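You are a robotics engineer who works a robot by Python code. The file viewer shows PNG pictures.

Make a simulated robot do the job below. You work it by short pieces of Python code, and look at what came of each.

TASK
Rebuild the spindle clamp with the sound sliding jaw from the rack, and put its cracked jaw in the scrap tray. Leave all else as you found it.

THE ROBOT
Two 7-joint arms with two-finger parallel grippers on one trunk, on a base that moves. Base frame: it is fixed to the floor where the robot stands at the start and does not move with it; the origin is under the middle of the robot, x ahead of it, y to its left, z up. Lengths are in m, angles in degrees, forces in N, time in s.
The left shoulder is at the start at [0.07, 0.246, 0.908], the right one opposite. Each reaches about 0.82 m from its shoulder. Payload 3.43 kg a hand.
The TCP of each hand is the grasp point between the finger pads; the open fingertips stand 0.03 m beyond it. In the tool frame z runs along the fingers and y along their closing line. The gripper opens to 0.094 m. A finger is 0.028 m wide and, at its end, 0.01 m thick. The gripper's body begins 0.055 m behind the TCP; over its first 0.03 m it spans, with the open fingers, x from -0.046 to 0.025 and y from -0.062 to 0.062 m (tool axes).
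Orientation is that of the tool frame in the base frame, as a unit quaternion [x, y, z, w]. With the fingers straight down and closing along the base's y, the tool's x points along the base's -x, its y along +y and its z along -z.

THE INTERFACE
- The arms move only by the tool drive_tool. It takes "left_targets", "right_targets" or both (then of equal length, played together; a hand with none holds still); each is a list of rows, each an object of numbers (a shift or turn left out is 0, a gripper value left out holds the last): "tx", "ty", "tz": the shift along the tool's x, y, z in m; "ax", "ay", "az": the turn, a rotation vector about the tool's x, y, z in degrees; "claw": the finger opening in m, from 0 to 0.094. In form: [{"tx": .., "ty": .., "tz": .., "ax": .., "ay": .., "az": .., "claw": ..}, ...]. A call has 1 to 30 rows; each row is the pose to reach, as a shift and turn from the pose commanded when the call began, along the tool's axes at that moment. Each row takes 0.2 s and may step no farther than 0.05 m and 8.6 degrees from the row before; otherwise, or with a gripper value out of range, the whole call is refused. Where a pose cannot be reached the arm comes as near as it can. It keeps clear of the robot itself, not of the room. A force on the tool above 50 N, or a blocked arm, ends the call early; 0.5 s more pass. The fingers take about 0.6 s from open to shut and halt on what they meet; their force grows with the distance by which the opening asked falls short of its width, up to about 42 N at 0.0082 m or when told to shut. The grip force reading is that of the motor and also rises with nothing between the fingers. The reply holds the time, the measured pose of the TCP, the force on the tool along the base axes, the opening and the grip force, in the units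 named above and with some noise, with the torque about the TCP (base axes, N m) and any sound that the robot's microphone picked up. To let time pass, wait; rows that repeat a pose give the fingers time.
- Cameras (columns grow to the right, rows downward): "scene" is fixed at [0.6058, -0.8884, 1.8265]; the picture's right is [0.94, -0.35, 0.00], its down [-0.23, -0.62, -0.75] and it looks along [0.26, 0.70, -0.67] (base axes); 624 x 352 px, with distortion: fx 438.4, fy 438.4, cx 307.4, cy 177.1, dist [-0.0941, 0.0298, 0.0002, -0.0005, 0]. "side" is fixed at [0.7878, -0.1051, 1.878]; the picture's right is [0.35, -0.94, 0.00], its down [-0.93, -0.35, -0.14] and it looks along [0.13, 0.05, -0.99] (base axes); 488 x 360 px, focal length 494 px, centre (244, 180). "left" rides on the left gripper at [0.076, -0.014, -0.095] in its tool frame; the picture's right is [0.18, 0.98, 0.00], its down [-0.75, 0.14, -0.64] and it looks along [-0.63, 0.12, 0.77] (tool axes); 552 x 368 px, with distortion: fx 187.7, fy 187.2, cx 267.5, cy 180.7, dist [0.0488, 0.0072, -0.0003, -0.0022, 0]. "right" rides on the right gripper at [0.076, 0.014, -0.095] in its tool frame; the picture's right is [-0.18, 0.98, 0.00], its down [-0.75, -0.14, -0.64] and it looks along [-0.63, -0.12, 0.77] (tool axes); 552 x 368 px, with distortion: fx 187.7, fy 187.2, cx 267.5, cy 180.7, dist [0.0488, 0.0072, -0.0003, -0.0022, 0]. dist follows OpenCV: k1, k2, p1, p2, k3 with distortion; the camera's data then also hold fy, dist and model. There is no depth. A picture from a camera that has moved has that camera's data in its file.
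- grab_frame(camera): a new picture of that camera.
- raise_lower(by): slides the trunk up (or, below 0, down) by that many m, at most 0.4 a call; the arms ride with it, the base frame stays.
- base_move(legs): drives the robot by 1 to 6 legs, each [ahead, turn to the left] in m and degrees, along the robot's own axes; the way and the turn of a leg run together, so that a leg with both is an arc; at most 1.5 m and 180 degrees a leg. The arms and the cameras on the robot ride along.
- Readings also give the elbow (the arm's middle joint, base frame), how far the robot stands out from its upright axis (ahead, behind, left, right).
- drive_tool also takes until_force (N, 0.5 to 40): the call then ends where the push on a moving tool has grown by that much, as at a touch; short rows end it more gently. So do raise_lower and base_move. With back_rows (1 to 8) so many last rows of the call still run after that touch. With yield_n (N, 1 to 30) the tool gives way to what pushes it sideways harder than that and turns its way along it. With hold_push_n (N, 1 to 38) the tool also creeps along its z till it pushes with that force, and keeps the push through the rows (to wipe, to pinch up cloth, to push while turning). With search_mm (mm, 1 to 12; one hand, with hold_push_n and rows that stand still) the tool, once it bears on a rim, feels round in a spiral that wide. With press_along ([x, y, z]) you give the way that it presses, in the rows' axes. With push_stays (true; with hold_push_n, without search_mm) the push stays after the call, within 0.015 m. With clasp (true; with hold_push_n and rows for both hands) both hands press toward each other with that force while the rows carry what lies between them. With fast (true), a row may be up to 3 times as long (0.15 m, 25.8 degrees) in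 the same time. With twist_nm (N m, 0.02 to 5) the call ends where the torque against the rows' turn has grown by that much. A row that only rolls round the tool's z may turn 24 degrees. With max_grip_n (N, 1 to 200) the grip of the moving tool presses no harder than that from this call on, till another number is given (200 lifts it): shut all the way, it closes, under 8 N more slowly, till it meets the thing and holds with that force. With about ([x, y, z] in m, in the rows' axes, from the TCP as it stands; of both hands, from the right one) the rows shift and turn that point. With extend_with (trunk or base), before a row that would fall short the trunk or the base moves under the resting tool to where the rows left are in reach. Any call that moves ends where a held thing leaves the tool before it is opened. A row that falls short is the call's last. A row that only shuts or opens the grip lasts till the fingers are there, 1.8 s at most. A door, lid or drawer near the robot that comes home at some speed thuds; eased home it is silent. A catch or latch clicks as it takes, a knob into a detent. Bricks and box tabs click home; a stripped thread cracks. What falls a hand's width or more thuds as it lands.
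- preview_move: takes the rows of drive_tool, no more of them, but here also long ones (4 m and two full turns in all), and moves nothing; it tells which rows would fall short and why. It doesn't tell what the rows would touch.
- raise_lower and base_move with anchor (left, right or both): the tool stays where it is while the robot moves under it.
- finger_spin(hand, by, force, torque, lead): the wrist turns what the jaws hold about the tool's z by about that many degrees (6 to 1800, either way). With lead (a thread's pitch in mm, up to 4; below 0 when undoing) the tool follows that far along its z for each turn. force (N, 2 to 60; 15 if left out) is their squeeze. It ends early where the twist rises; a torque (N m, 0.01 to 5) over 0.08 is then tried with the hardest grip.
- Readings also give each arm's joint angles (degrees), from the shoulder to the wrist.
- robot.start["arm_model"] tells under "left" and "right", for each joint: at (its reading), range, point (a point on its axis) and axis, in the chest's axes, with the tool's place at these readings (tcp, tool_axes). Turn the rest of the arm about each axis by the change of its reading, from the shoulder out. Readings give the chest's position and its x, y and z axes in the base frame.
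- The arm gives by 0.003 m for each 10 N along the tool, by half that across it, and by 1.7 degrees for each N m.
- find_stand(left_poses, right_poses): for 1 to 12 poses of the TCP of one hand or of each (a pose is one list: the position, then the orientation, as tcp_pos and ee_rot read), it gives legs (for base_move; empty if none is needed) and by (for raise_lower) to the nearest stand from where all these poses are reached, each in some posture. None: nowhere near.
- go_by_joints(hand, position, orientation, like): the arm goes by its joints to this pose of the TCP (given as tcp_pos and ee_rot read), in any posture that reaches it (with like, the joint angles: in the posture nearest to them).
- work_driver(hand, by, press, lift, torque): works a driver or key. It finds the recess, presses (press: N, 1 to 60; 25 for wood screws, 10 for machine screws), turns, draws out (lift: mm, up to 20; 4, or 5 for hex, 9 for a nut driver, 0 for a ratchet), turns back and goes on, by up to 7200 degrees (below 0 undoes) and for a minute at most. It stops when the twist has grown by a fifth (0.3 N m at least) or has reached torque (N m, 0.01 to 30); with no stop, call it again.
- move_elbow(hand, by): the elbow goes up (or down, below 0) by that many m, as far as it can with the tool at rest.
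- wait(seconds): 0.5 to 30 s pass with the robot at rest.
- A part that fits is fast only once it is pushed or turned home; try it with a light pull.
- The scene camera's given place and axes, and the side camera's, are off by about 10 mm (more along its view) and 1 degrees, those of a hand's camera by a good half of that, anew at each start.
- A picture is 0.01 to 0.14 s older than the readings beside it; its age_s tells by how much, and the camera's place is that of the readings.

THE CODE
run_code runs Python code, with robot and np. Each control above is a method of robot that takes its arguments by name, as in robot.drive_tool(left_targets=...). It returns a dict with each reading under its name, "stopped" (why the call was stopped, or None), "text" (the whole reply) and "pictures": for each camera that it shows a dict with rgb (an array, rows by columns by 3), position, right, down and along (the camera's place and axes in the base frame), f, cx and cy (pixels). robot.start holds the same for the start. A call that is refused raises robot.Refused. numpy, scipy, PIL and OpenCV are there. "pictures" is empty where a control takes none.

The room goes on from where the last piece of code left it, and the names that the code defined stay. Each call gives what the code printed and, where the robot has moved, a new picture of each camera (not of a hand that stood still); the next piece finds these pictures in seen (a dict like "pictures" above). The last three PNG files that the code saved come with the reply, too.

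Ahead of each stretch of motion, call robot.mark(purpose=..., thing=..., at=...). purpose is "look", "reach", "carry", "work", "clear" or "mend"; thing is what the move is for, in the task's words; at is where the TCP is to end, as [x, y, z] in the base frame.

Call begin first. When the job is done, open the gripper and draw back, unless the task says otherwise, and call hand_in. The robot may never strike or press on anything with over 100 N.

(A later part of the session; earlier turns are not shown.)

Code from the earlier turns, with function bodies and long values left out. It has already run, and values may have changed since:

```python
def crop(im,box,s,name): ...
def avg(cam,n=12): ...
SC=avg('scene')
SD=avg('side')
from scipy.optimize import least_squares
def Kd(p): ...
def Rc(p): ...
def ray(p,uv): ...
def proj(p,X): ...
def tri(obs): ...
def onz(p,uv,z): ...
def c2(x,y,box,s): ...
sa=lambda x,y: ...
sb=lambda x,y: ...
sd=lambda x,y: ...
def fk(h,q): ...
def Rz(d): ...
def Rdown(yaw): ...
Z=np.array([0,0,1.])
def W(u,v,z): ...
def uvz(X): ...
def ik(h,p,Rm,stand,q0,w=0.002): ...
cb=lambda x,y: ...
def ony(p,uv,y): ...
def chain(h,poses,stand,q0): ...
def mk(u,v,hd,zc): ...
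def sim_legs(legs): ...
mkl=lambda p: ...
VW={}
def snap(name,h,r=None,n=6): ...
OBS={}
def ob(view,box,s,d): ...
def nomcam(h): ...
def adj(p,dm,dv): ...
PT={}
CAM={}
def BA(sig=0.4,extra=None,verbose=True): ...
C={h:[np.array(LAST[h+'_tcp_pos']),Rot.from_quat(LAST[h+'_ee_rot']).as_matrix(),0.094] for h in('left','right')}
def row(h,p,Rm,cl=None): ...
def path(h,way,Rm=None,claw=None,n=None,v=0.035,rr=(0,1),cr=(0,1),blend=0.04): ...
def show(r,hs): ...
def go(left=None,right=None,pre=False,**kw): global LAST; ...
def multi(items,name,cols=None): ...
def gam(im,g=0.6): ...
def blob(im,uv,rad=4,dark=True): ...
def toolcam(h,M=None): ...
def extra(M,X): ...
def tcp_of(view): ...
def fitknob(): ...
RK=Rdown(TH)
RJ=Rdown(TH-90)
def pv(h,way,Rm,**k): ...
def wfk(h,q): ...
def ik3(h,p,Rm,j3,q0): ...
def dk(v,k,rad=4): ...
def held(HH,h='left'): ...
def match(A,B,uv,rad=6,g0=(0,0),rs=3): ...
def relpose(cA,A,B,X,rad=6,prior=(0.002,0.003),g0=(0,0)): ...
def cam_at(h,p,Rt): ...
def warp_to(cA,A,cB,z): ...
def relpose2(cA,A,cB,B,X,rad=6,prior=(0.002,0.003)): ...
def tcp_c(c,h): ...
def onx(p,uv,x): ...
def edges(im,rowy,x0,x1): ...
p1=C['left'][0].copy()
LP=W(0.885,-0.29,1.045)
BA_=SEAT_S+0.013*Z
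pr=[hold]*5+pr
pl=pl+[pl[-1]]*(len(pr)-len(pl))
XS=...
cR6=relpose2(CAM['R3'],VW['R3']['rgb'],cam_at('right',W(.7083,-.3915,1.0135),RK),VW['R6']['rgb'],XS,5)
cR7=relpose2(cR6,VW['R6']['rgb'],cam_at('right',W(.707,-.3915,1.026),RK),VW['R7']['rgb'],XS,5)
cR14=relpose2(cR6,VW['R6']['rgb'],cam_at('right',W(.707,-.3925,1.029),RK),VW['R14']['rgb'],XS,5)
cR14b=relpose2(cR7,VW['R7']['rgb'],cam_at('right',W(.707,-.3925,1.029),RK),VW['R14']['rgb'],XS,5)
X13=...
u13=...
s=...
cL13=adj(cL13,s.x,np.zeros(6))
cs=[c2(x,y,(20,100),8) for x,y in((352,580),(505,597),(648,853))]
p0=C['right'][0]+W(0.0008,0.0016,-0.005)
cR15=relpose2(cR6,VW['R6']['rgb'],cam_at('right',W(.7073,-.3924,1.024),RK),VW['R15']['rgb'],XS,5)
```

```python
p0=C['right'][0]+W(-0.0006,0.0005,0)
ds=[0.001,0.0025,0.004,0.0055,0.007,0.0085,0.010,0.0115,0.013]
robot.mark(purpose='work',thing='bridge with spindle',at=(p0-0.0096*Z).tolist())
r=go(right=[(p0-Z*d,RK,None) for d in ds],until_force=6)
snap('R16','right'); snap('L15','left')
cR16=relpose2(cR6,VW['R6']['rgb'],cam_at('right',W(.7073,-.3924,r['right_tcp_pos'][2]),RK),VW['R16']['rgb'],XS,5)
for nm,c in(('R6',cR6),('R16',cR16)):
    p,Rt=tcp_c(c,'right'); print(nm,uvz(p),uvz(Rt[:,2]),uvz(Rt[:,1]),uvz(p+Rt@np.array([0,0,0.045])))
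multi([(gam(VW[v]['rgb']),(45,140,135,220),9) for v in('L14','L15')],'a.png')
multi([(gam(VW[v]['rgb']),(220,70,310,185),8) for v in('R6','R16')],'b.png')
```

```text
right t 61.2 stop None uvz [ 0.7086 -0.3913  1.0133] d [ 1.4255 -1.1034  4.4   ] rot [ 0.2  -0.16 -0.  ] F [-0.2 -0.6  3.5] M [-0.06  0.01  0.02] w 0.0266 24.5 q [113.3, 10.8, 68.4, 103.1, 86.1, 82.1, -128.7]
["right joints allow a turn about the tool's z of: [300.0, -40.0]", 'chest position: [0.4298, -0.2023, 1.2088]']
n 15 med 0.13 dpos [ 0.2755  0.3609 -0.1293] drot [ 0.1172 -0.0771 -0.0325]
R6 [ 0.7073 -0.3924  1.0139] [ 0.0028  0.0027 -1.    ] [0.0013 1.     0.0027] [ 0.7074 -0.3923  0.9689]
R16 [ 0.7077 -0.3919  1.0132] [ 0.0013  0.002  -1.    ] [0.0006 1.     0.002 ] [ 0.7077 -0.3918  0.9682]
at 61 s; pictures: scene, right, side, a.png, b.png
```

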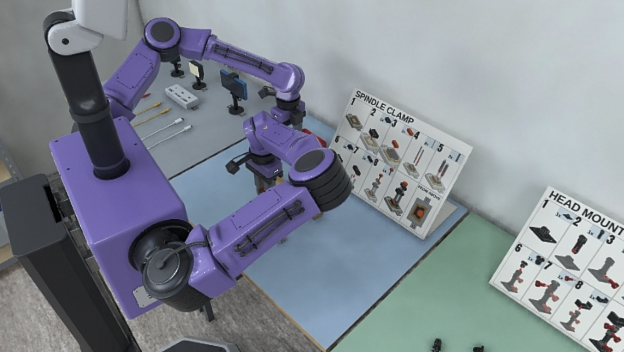

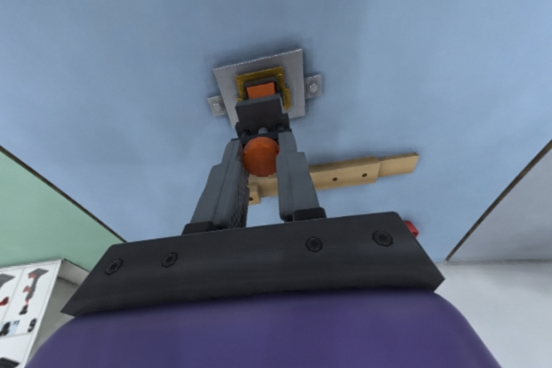

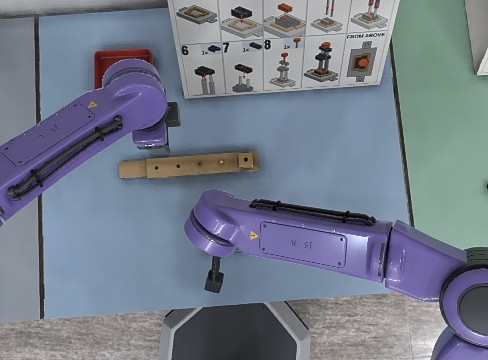

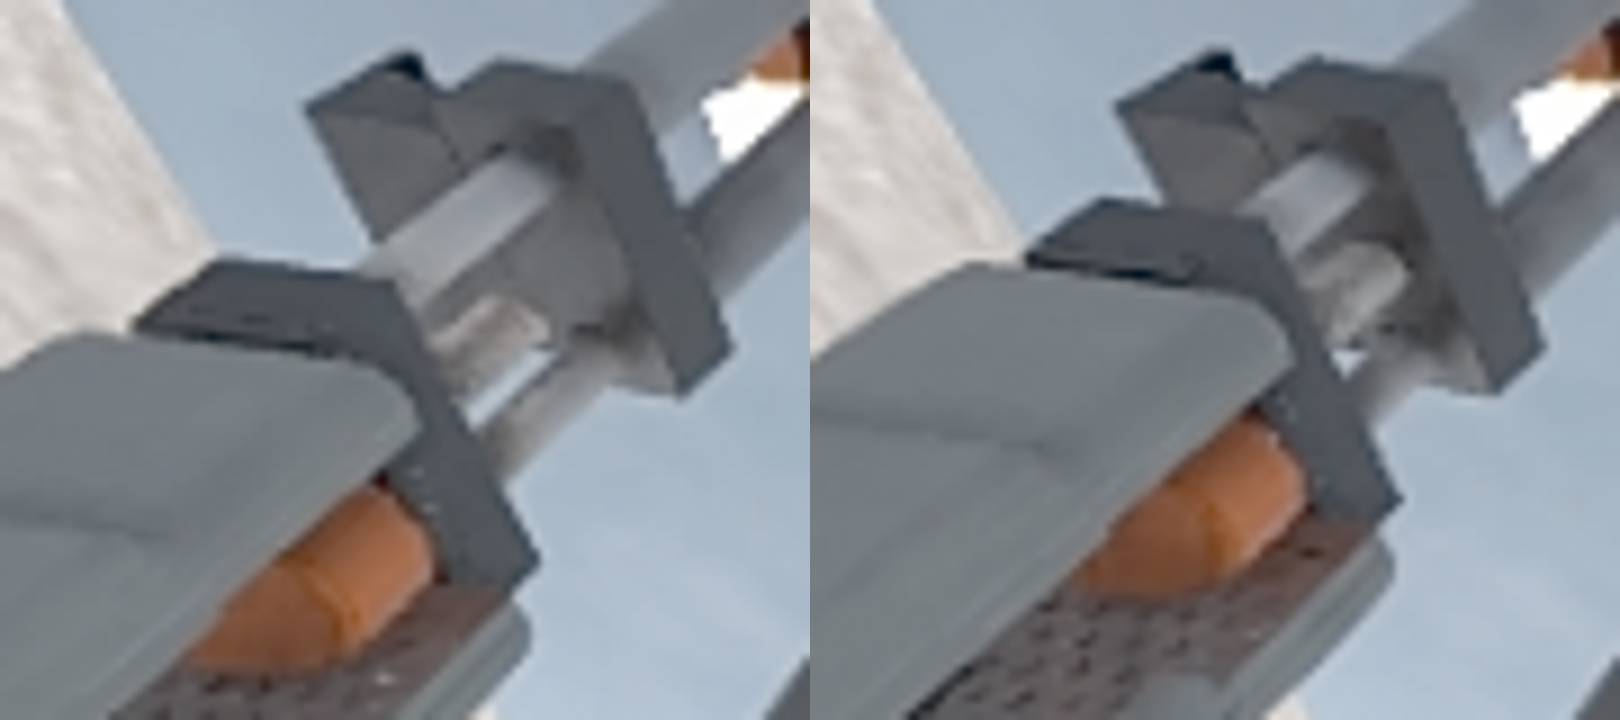

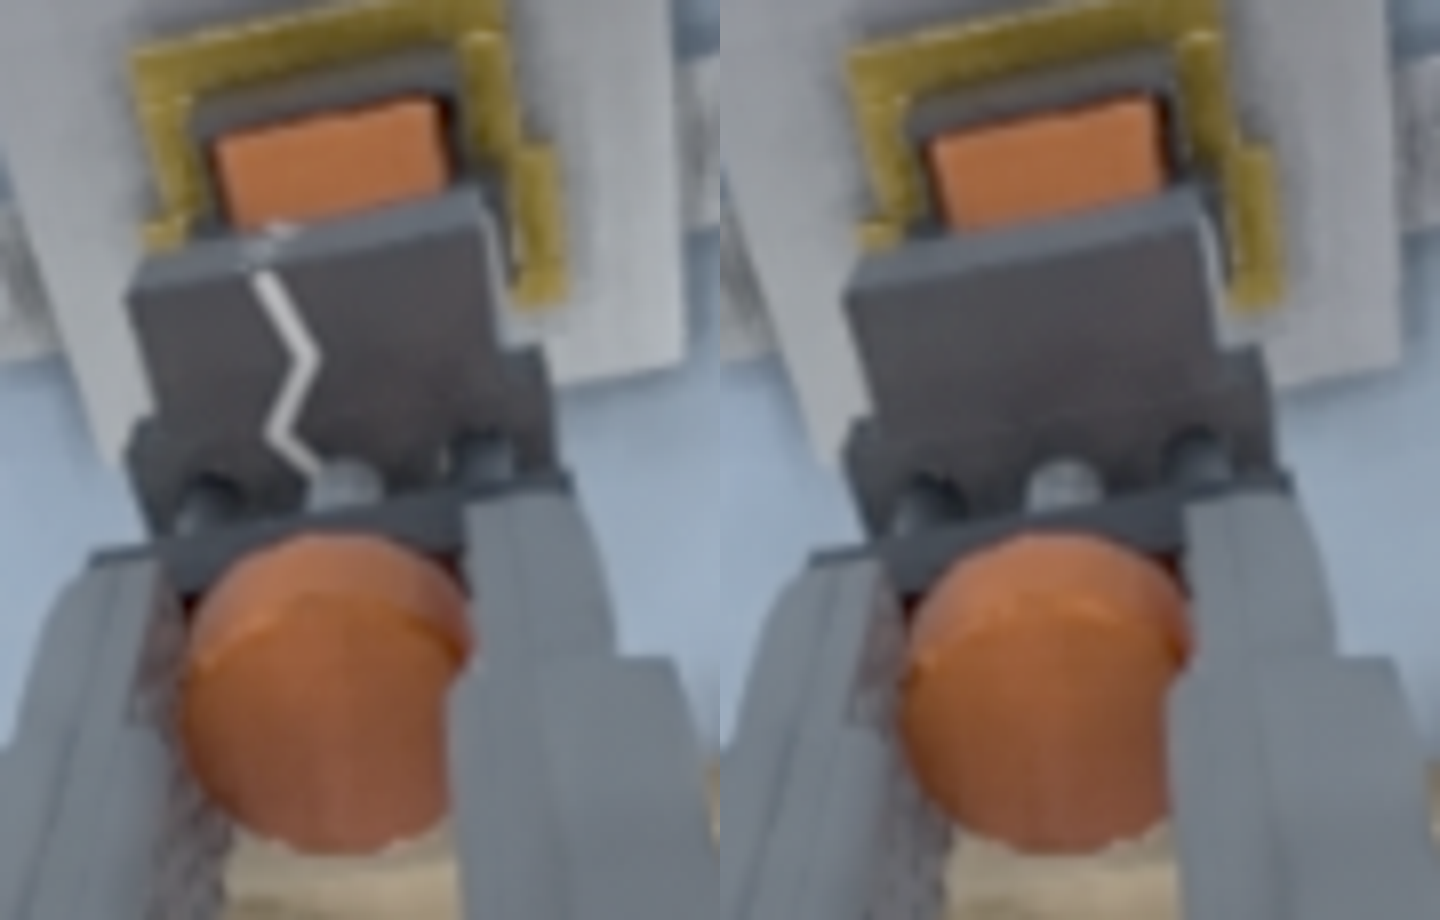

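```python
p0=C['right'][0].copy()
robot.mark(purpose='work',thing='bridge with spindle',at=(p0+0.003*Z).tolist())
r=go(right=[(p0-Z*d,RK,None) for d in(0.001,0.002,0.003,0.004,0.005,0.006,0.007)],until_force=16)
print(r['text'][-400:])
snap('R17','right'); snap('L16','left')
multi([(gam(VW[v]['rgb']),(45,140,135,220),9) for v in('L15','L16')],'a.png')
```

```text
right t 63.3 stop stopped in row 7 (right hand): the force on the tool changed by as much as was asked; the commanded pose now lies on the row's line, as far along as the tool got uvz [ 0.7086 -0.3916  1.0134] d [ 1.3916 -1.4178 11.5   ] rot [ 0.2  -0.16 -0.  ] F [ 0.3 -1.3  2.1] M [-0.01  0.   -0.04] w 0.0266 25.1 q [113.3, 10.9, 68.5, 103.2, 86.1, 82.2, -128.7]
["right joints allow a turn about the tool's z of: [300.0, -40.0]", 'chest position: [0.4303, -0.2025, 1.2084]', 'heard: snap', "stopped in row 7 (right hand): the force on the tool changed by as much as was asked; the commanded pose now lies on the row's line, as far along as the tool got"]
, 0.052]
robot x, y, heading: [0.4335, -0.1989, 15.0]
stands out: [0.618, 0.272, 0.44, 0.336]
chest position: [0.4303, -0.2025, 1.2084]
chest axes: [[0.9661, 0.2581, -0.0002], [-0.2581, 0.9661, 0.0003], [0.0003, -0.0002, 1.0]]
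heard: snap
stopped in row 7 (right hand): the force on the tool changed by as much as was asked; the commanded pose now lies on the row's line, as far along as the tool got
at 63 s; pictures: scene, side, a.png
```

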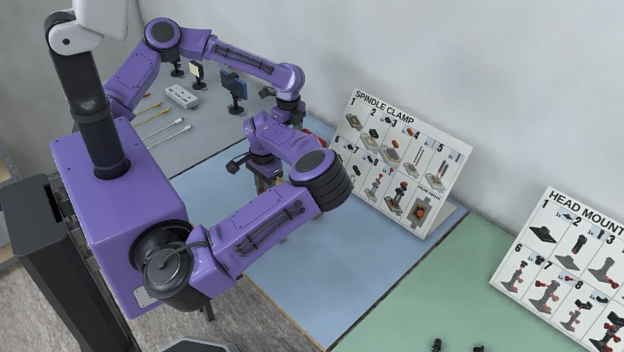

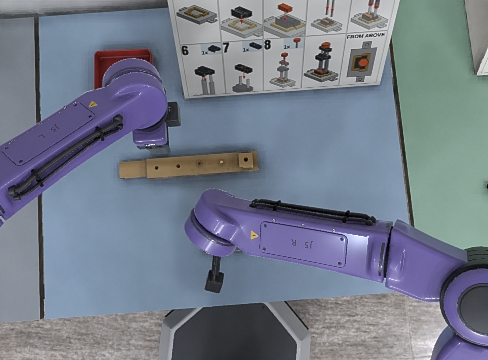

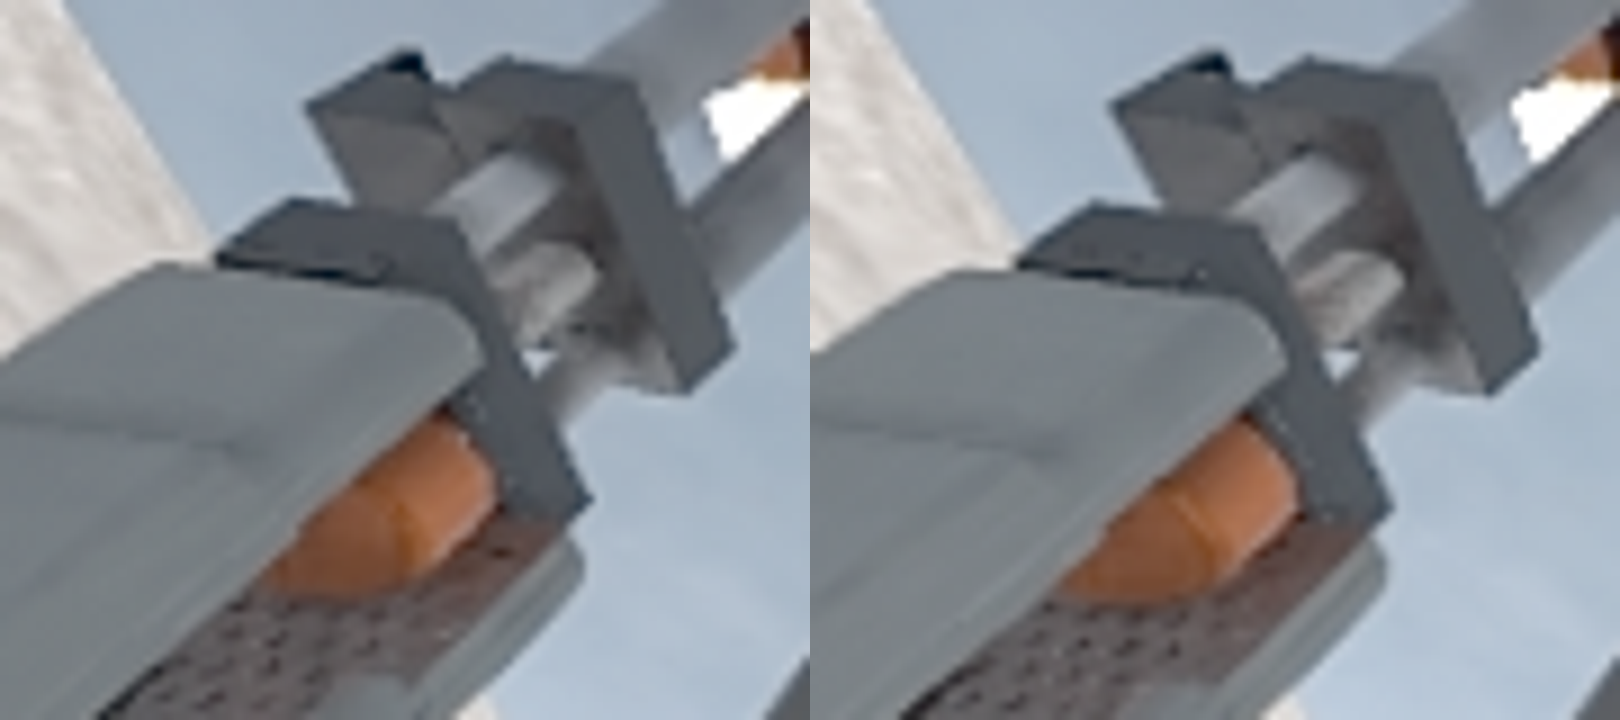

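```python
C['right'][0]=np.r_[C['right'][0][:2],1.0115]
p0=C['right'][0].copy()
robot.mark(purpose='work',thing='bridge with spindle',at=(p0+0.002*Z).tolist())
r=go(right=[(p0+Z*d,RK,None) for d in(0.0008,0.0016,0.0022,0.0028,0.0034)],until_force=6)
snap('R18','right'); snap('L17','left')
multi([(gam(VW[v]['rgb']),(45,140,135,220),9) for v in('L16','L17')],'a.png')
print([match(VW['L16']['rgb'],VW['L17']['rgb'],np.array(c2(x,y,(45,140),9)),5) for x,y in((285,203),(580,510),(680,393),(305,103))])
```

```text
right t 65.2 stop stopped in row 5 (right hand): the force on the tool changed by as much as was asked; the commanded pose now lies on the row's line, as far along as the tool got uvz [ 0.7085 -0.3916  1.0135] d [ 1.3006 -1.3762 -1.4   ] rot [ 0.2  -0.16 -0.  ] F [ 1.6 -2.5 -0.8] M [-0.07 -0.    0.02] w 0.0266 25.4 q [113.3, 10.8, 68.5, 103.2, 86.0, 82.1, -128.6]
["right joints allow a turn about the tool's z of: [300.0, -40.0]", 'chest position: [0.4305, -0.2025, 1.2088]', "stopped in row 5 (right hand): the force on the tool changed by as much as was asked; the commanded pose now lies on the row's line, as far along as the tool got"]
[(array([ 0.2641, -0.5229]), np.float64(0.9987953507726898)), (array([ 0.2062, -0.5536]), np.float64(0.9996538922255358)), (array([ 0.003 , -0.4114]), np.float64(0.9991873054933845)), (array([ 0.3063, -0.368 ]), np.float64(0.9989934538774228))]
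at 65 s; pictures: scene, side, a.png
```

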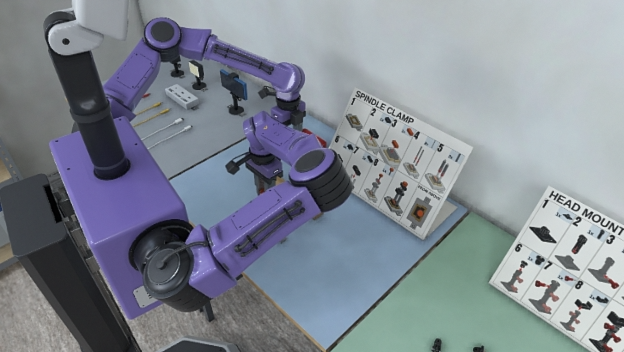

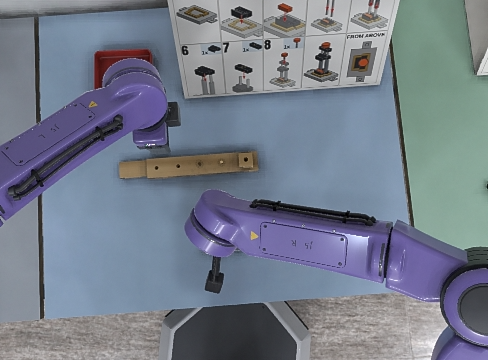

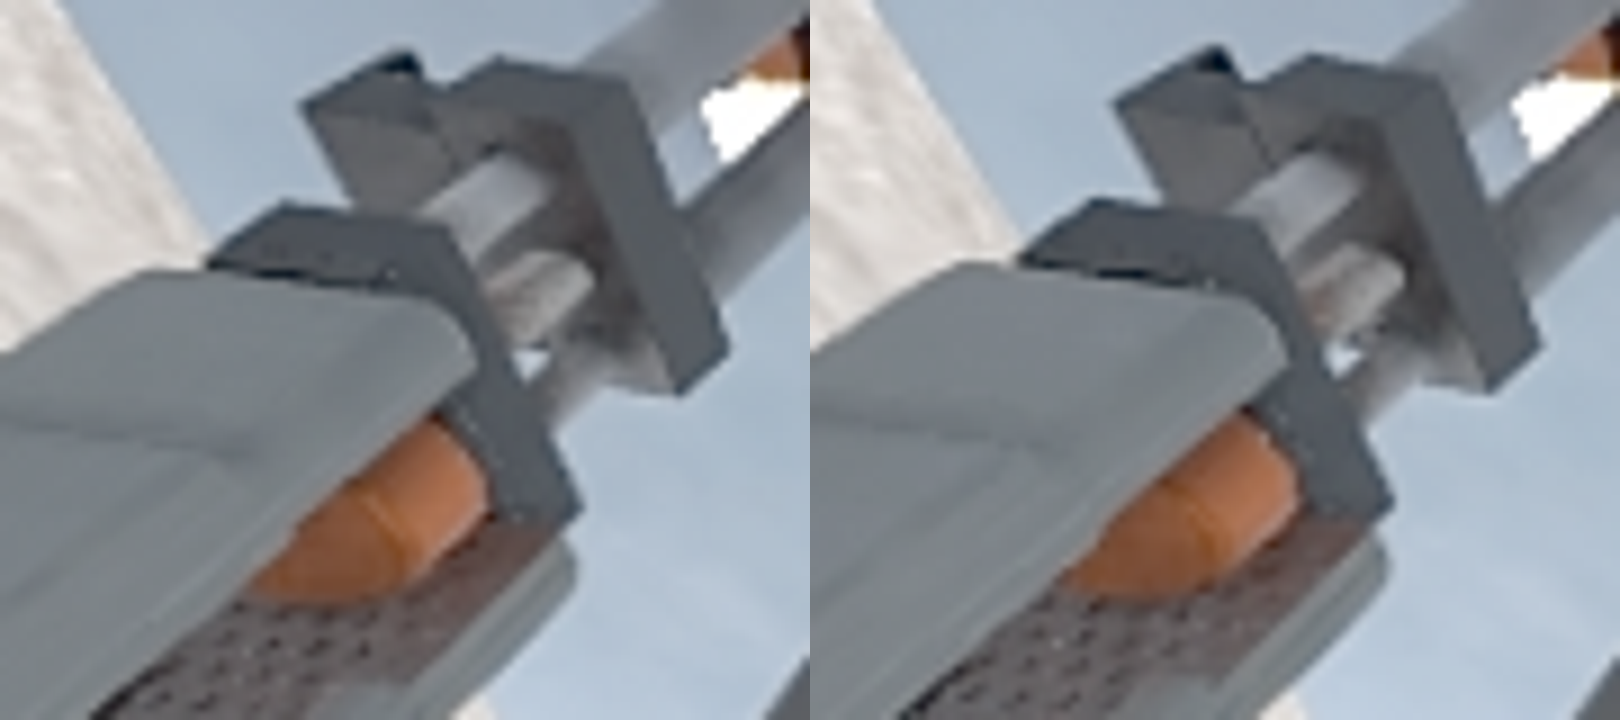

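```python
C['right'][0]=np.r_[C['right'][0][:2],1.0135]
p0=C['right'][0].copy(); END=W(0.66,-0.54,1.11)
robot.mark(purpose='clear',thing='spindle clamp',at=END.tolist())
r=go(right=[(p0,RK,0.042)])
pr=path('right',[p0+0.085*Z,END],RK,claw=0.07,n=9,blend=0.04)
go(right=pr,pre=True)
r=go(right=pr); snap('R19','right'); snap('L18','left')
SC2=avg('scene',6); SD2=avg('side',6)
multi([(SC['rgb'],(240,150,335,250),7),(SC2['rgb'],(240,150,335,250),7)],'a.png')
multi([(SD['rgb'],(85,40,275,265),4),(SD2['rgb'],(85,40,275,265),4)],'b.png')
multi([(gam(VW['L18']['rgb']),(45,80,180,230),6),(gam(VW['R19']['rgb']),(330,40,465,190),6)],'c.png')
```

```text
right t 65.9 stop None uvz [ 0.708  -0.3912  1.0144] d [ 0.7967 -1.0355  0.9   ] rot [ 0.2  -0.16 -0.  ] F [ 0.6 -0.2 -0.4] M [-0.   -0.01  0.01] w 0.042 0.0 q [113.3, 10.9, 68.5, 103.5, 86.0, 82.1, -128.5]
["right joints allow a turn about the tool's z of: [300.0, -40.0]", 'chest position: [0.4302, -0.2023, 1.2087]']
every row is in reach
right t 68.5 stop None uvz [ 0.6596 -0.5392  1.1117] d [-0.3994  0.7791  1.7   ] rot [ 0.14  0.09 -0.11] F [-0.1 -0.7 -0.4] M [0.02 0.01 0.01] w 0.07 0.0 q [130.2, 43.3, 67.1, 124.2, 88.3, 95.7, -145.9]
["right joints allow a turn about the tool's z of: [320.0, -20.0]", 'chest position: [0.4301, -0.202, 1.2087]']
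at 69 s; pictures: scene, right, side, a.png, b.png, c.png
```

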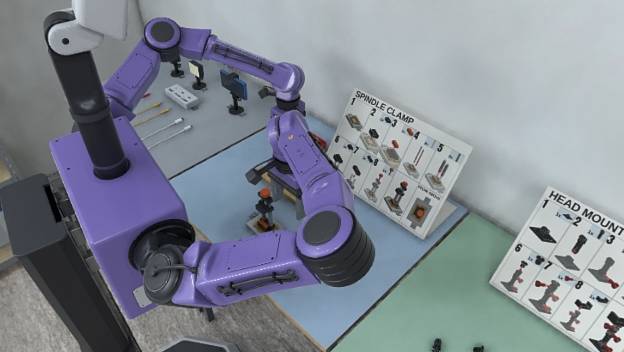

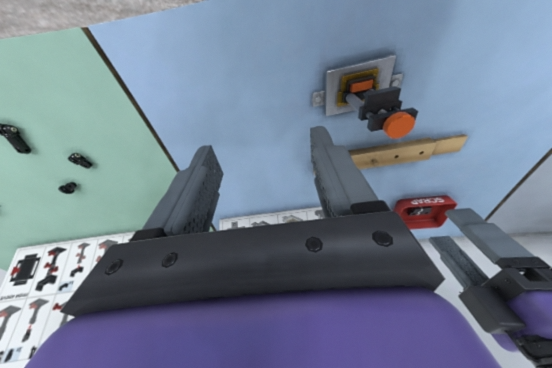

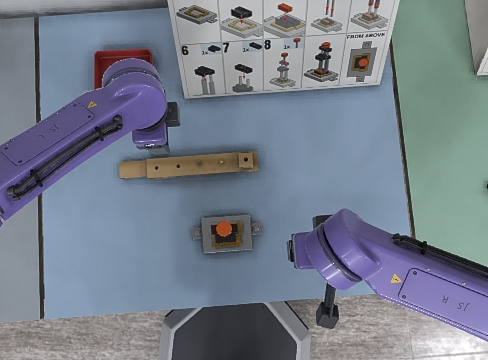

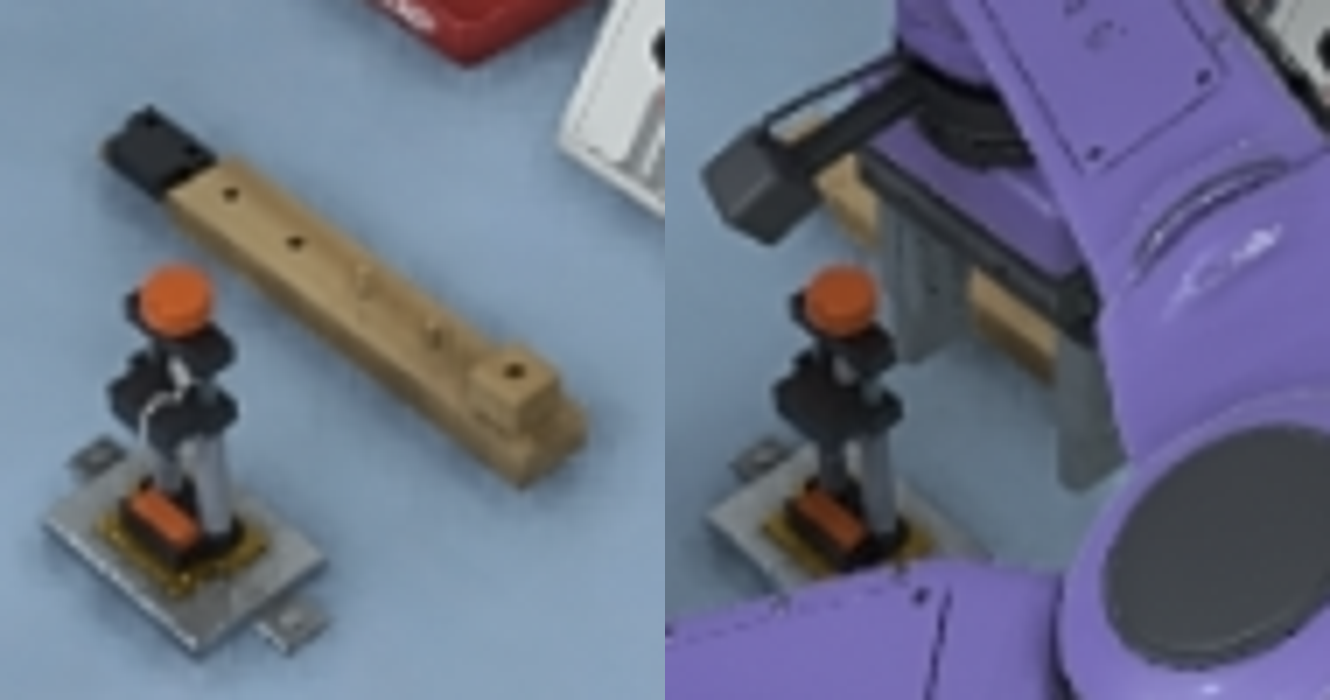

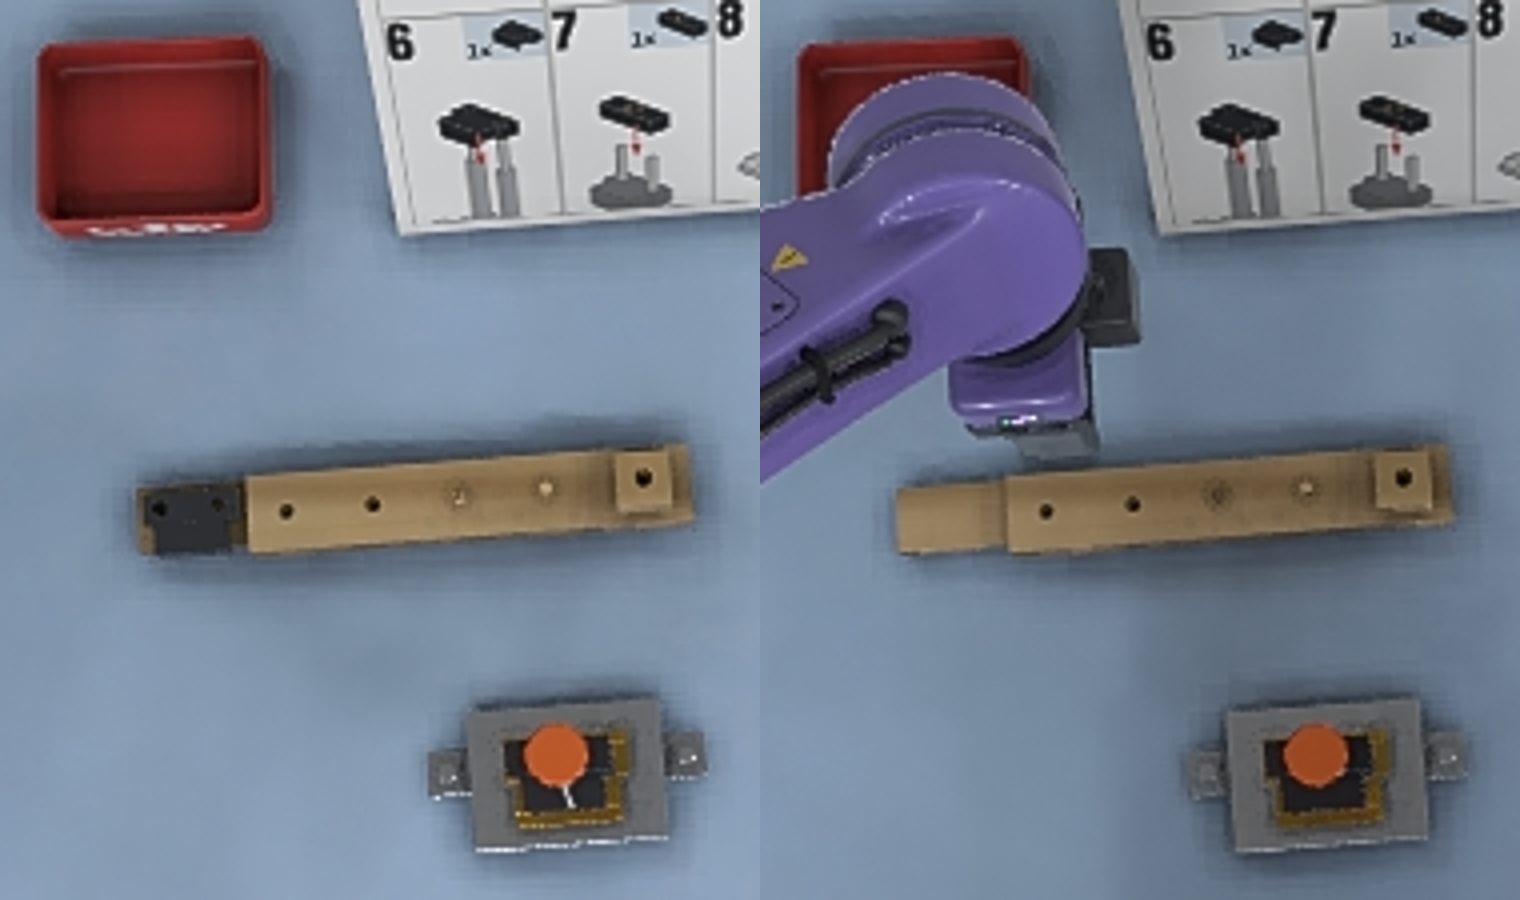

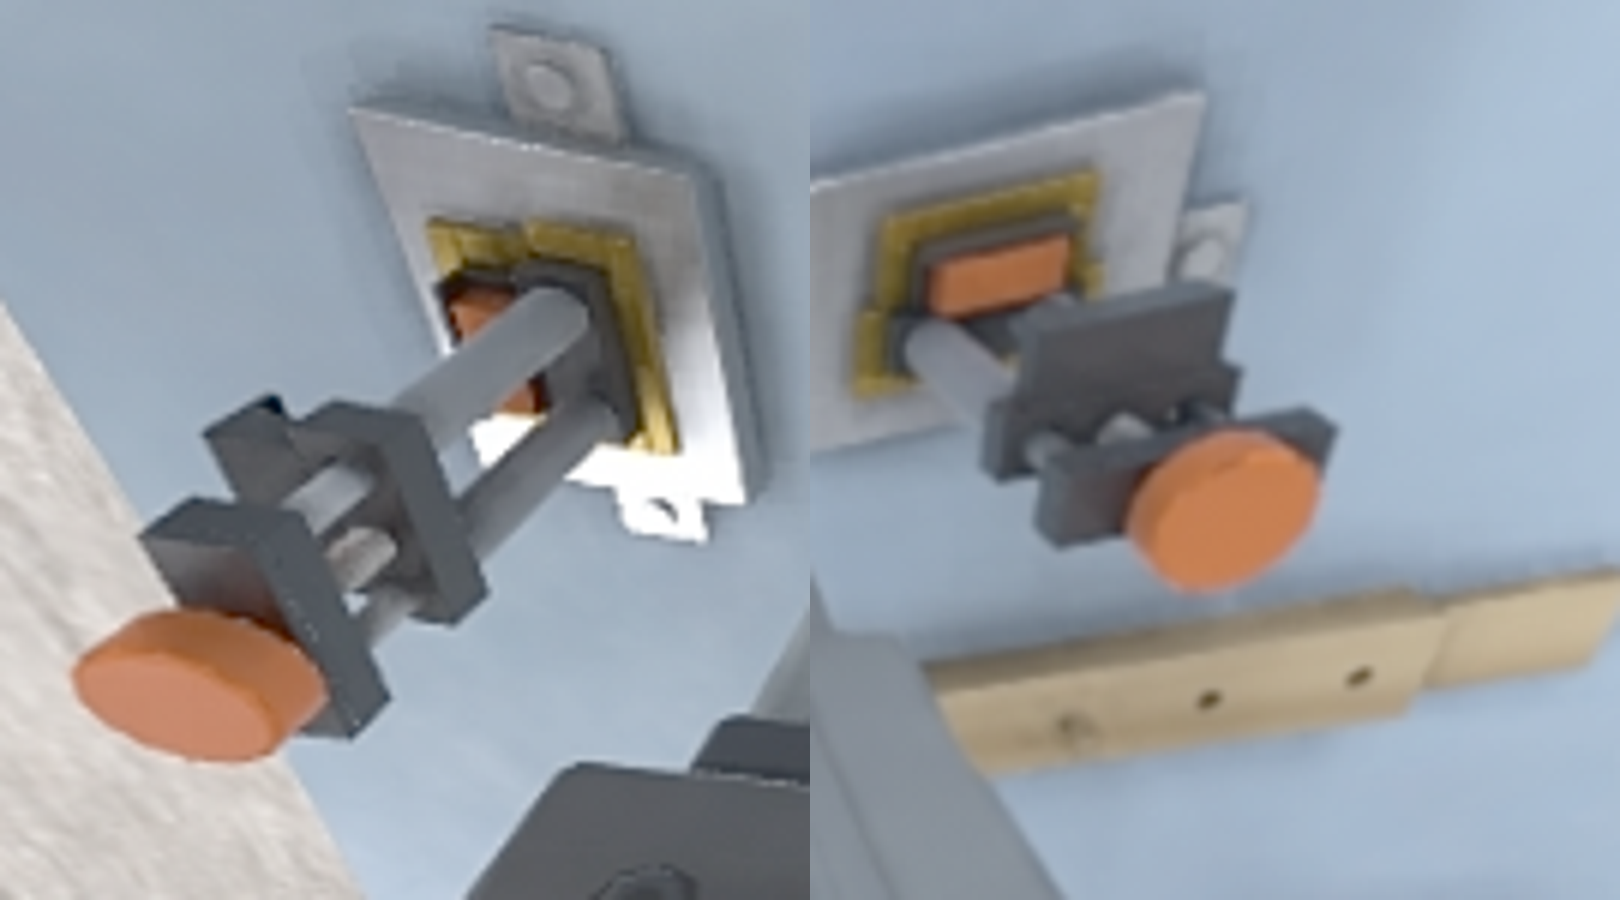

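```python
for nm,A,B,us in(('scene',SC,SC2,{'knob':sa(405,190),'bridge':sa(290,215),'jaw':sa(255,415),'pad':sa(330,660)}),('side',SD,SD2,{'knob':sd(912,680),'block':sd(1087,154),'hole':sd(373,221),'tray':(96,53),'board':(186,97)})):
    for k,u in us.items():
        d,qv=match(A['rgb'],B['rgb'],np.array(u),5); print(nm,k,d.round(2),round(qv,3))
crop(gam(VW['L18']['rgb']),(350,0,530,115),5,'a.png')
```

```text
scene knob [0.12 0.14] 0.984
scene bridge [0.3  0.02] 0.985
scene jaw [0.   0.29] 0.992
scene pad [0.59 0.42] 0.945
side knob [-0.09  0.16] 0.998
side block [ 0.01 -0.06] 0.998
side hole [-0.02  0.02] 0.998
side tray [0.11 0.17] 0.998
side board [ 0.07 -0.21] 0.997
at 69 s; pictures: a.png
```

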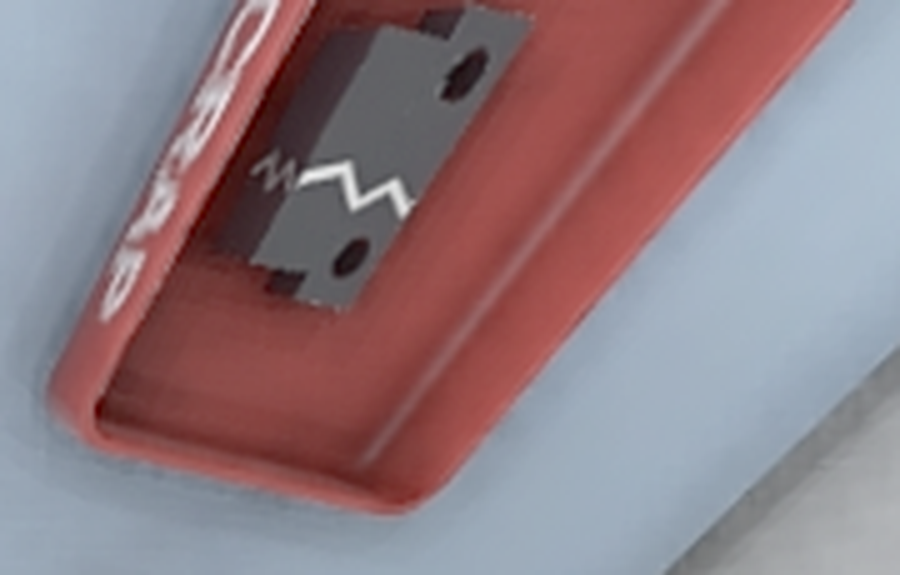

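Request:
hand_in()

```text
Handed in.
```

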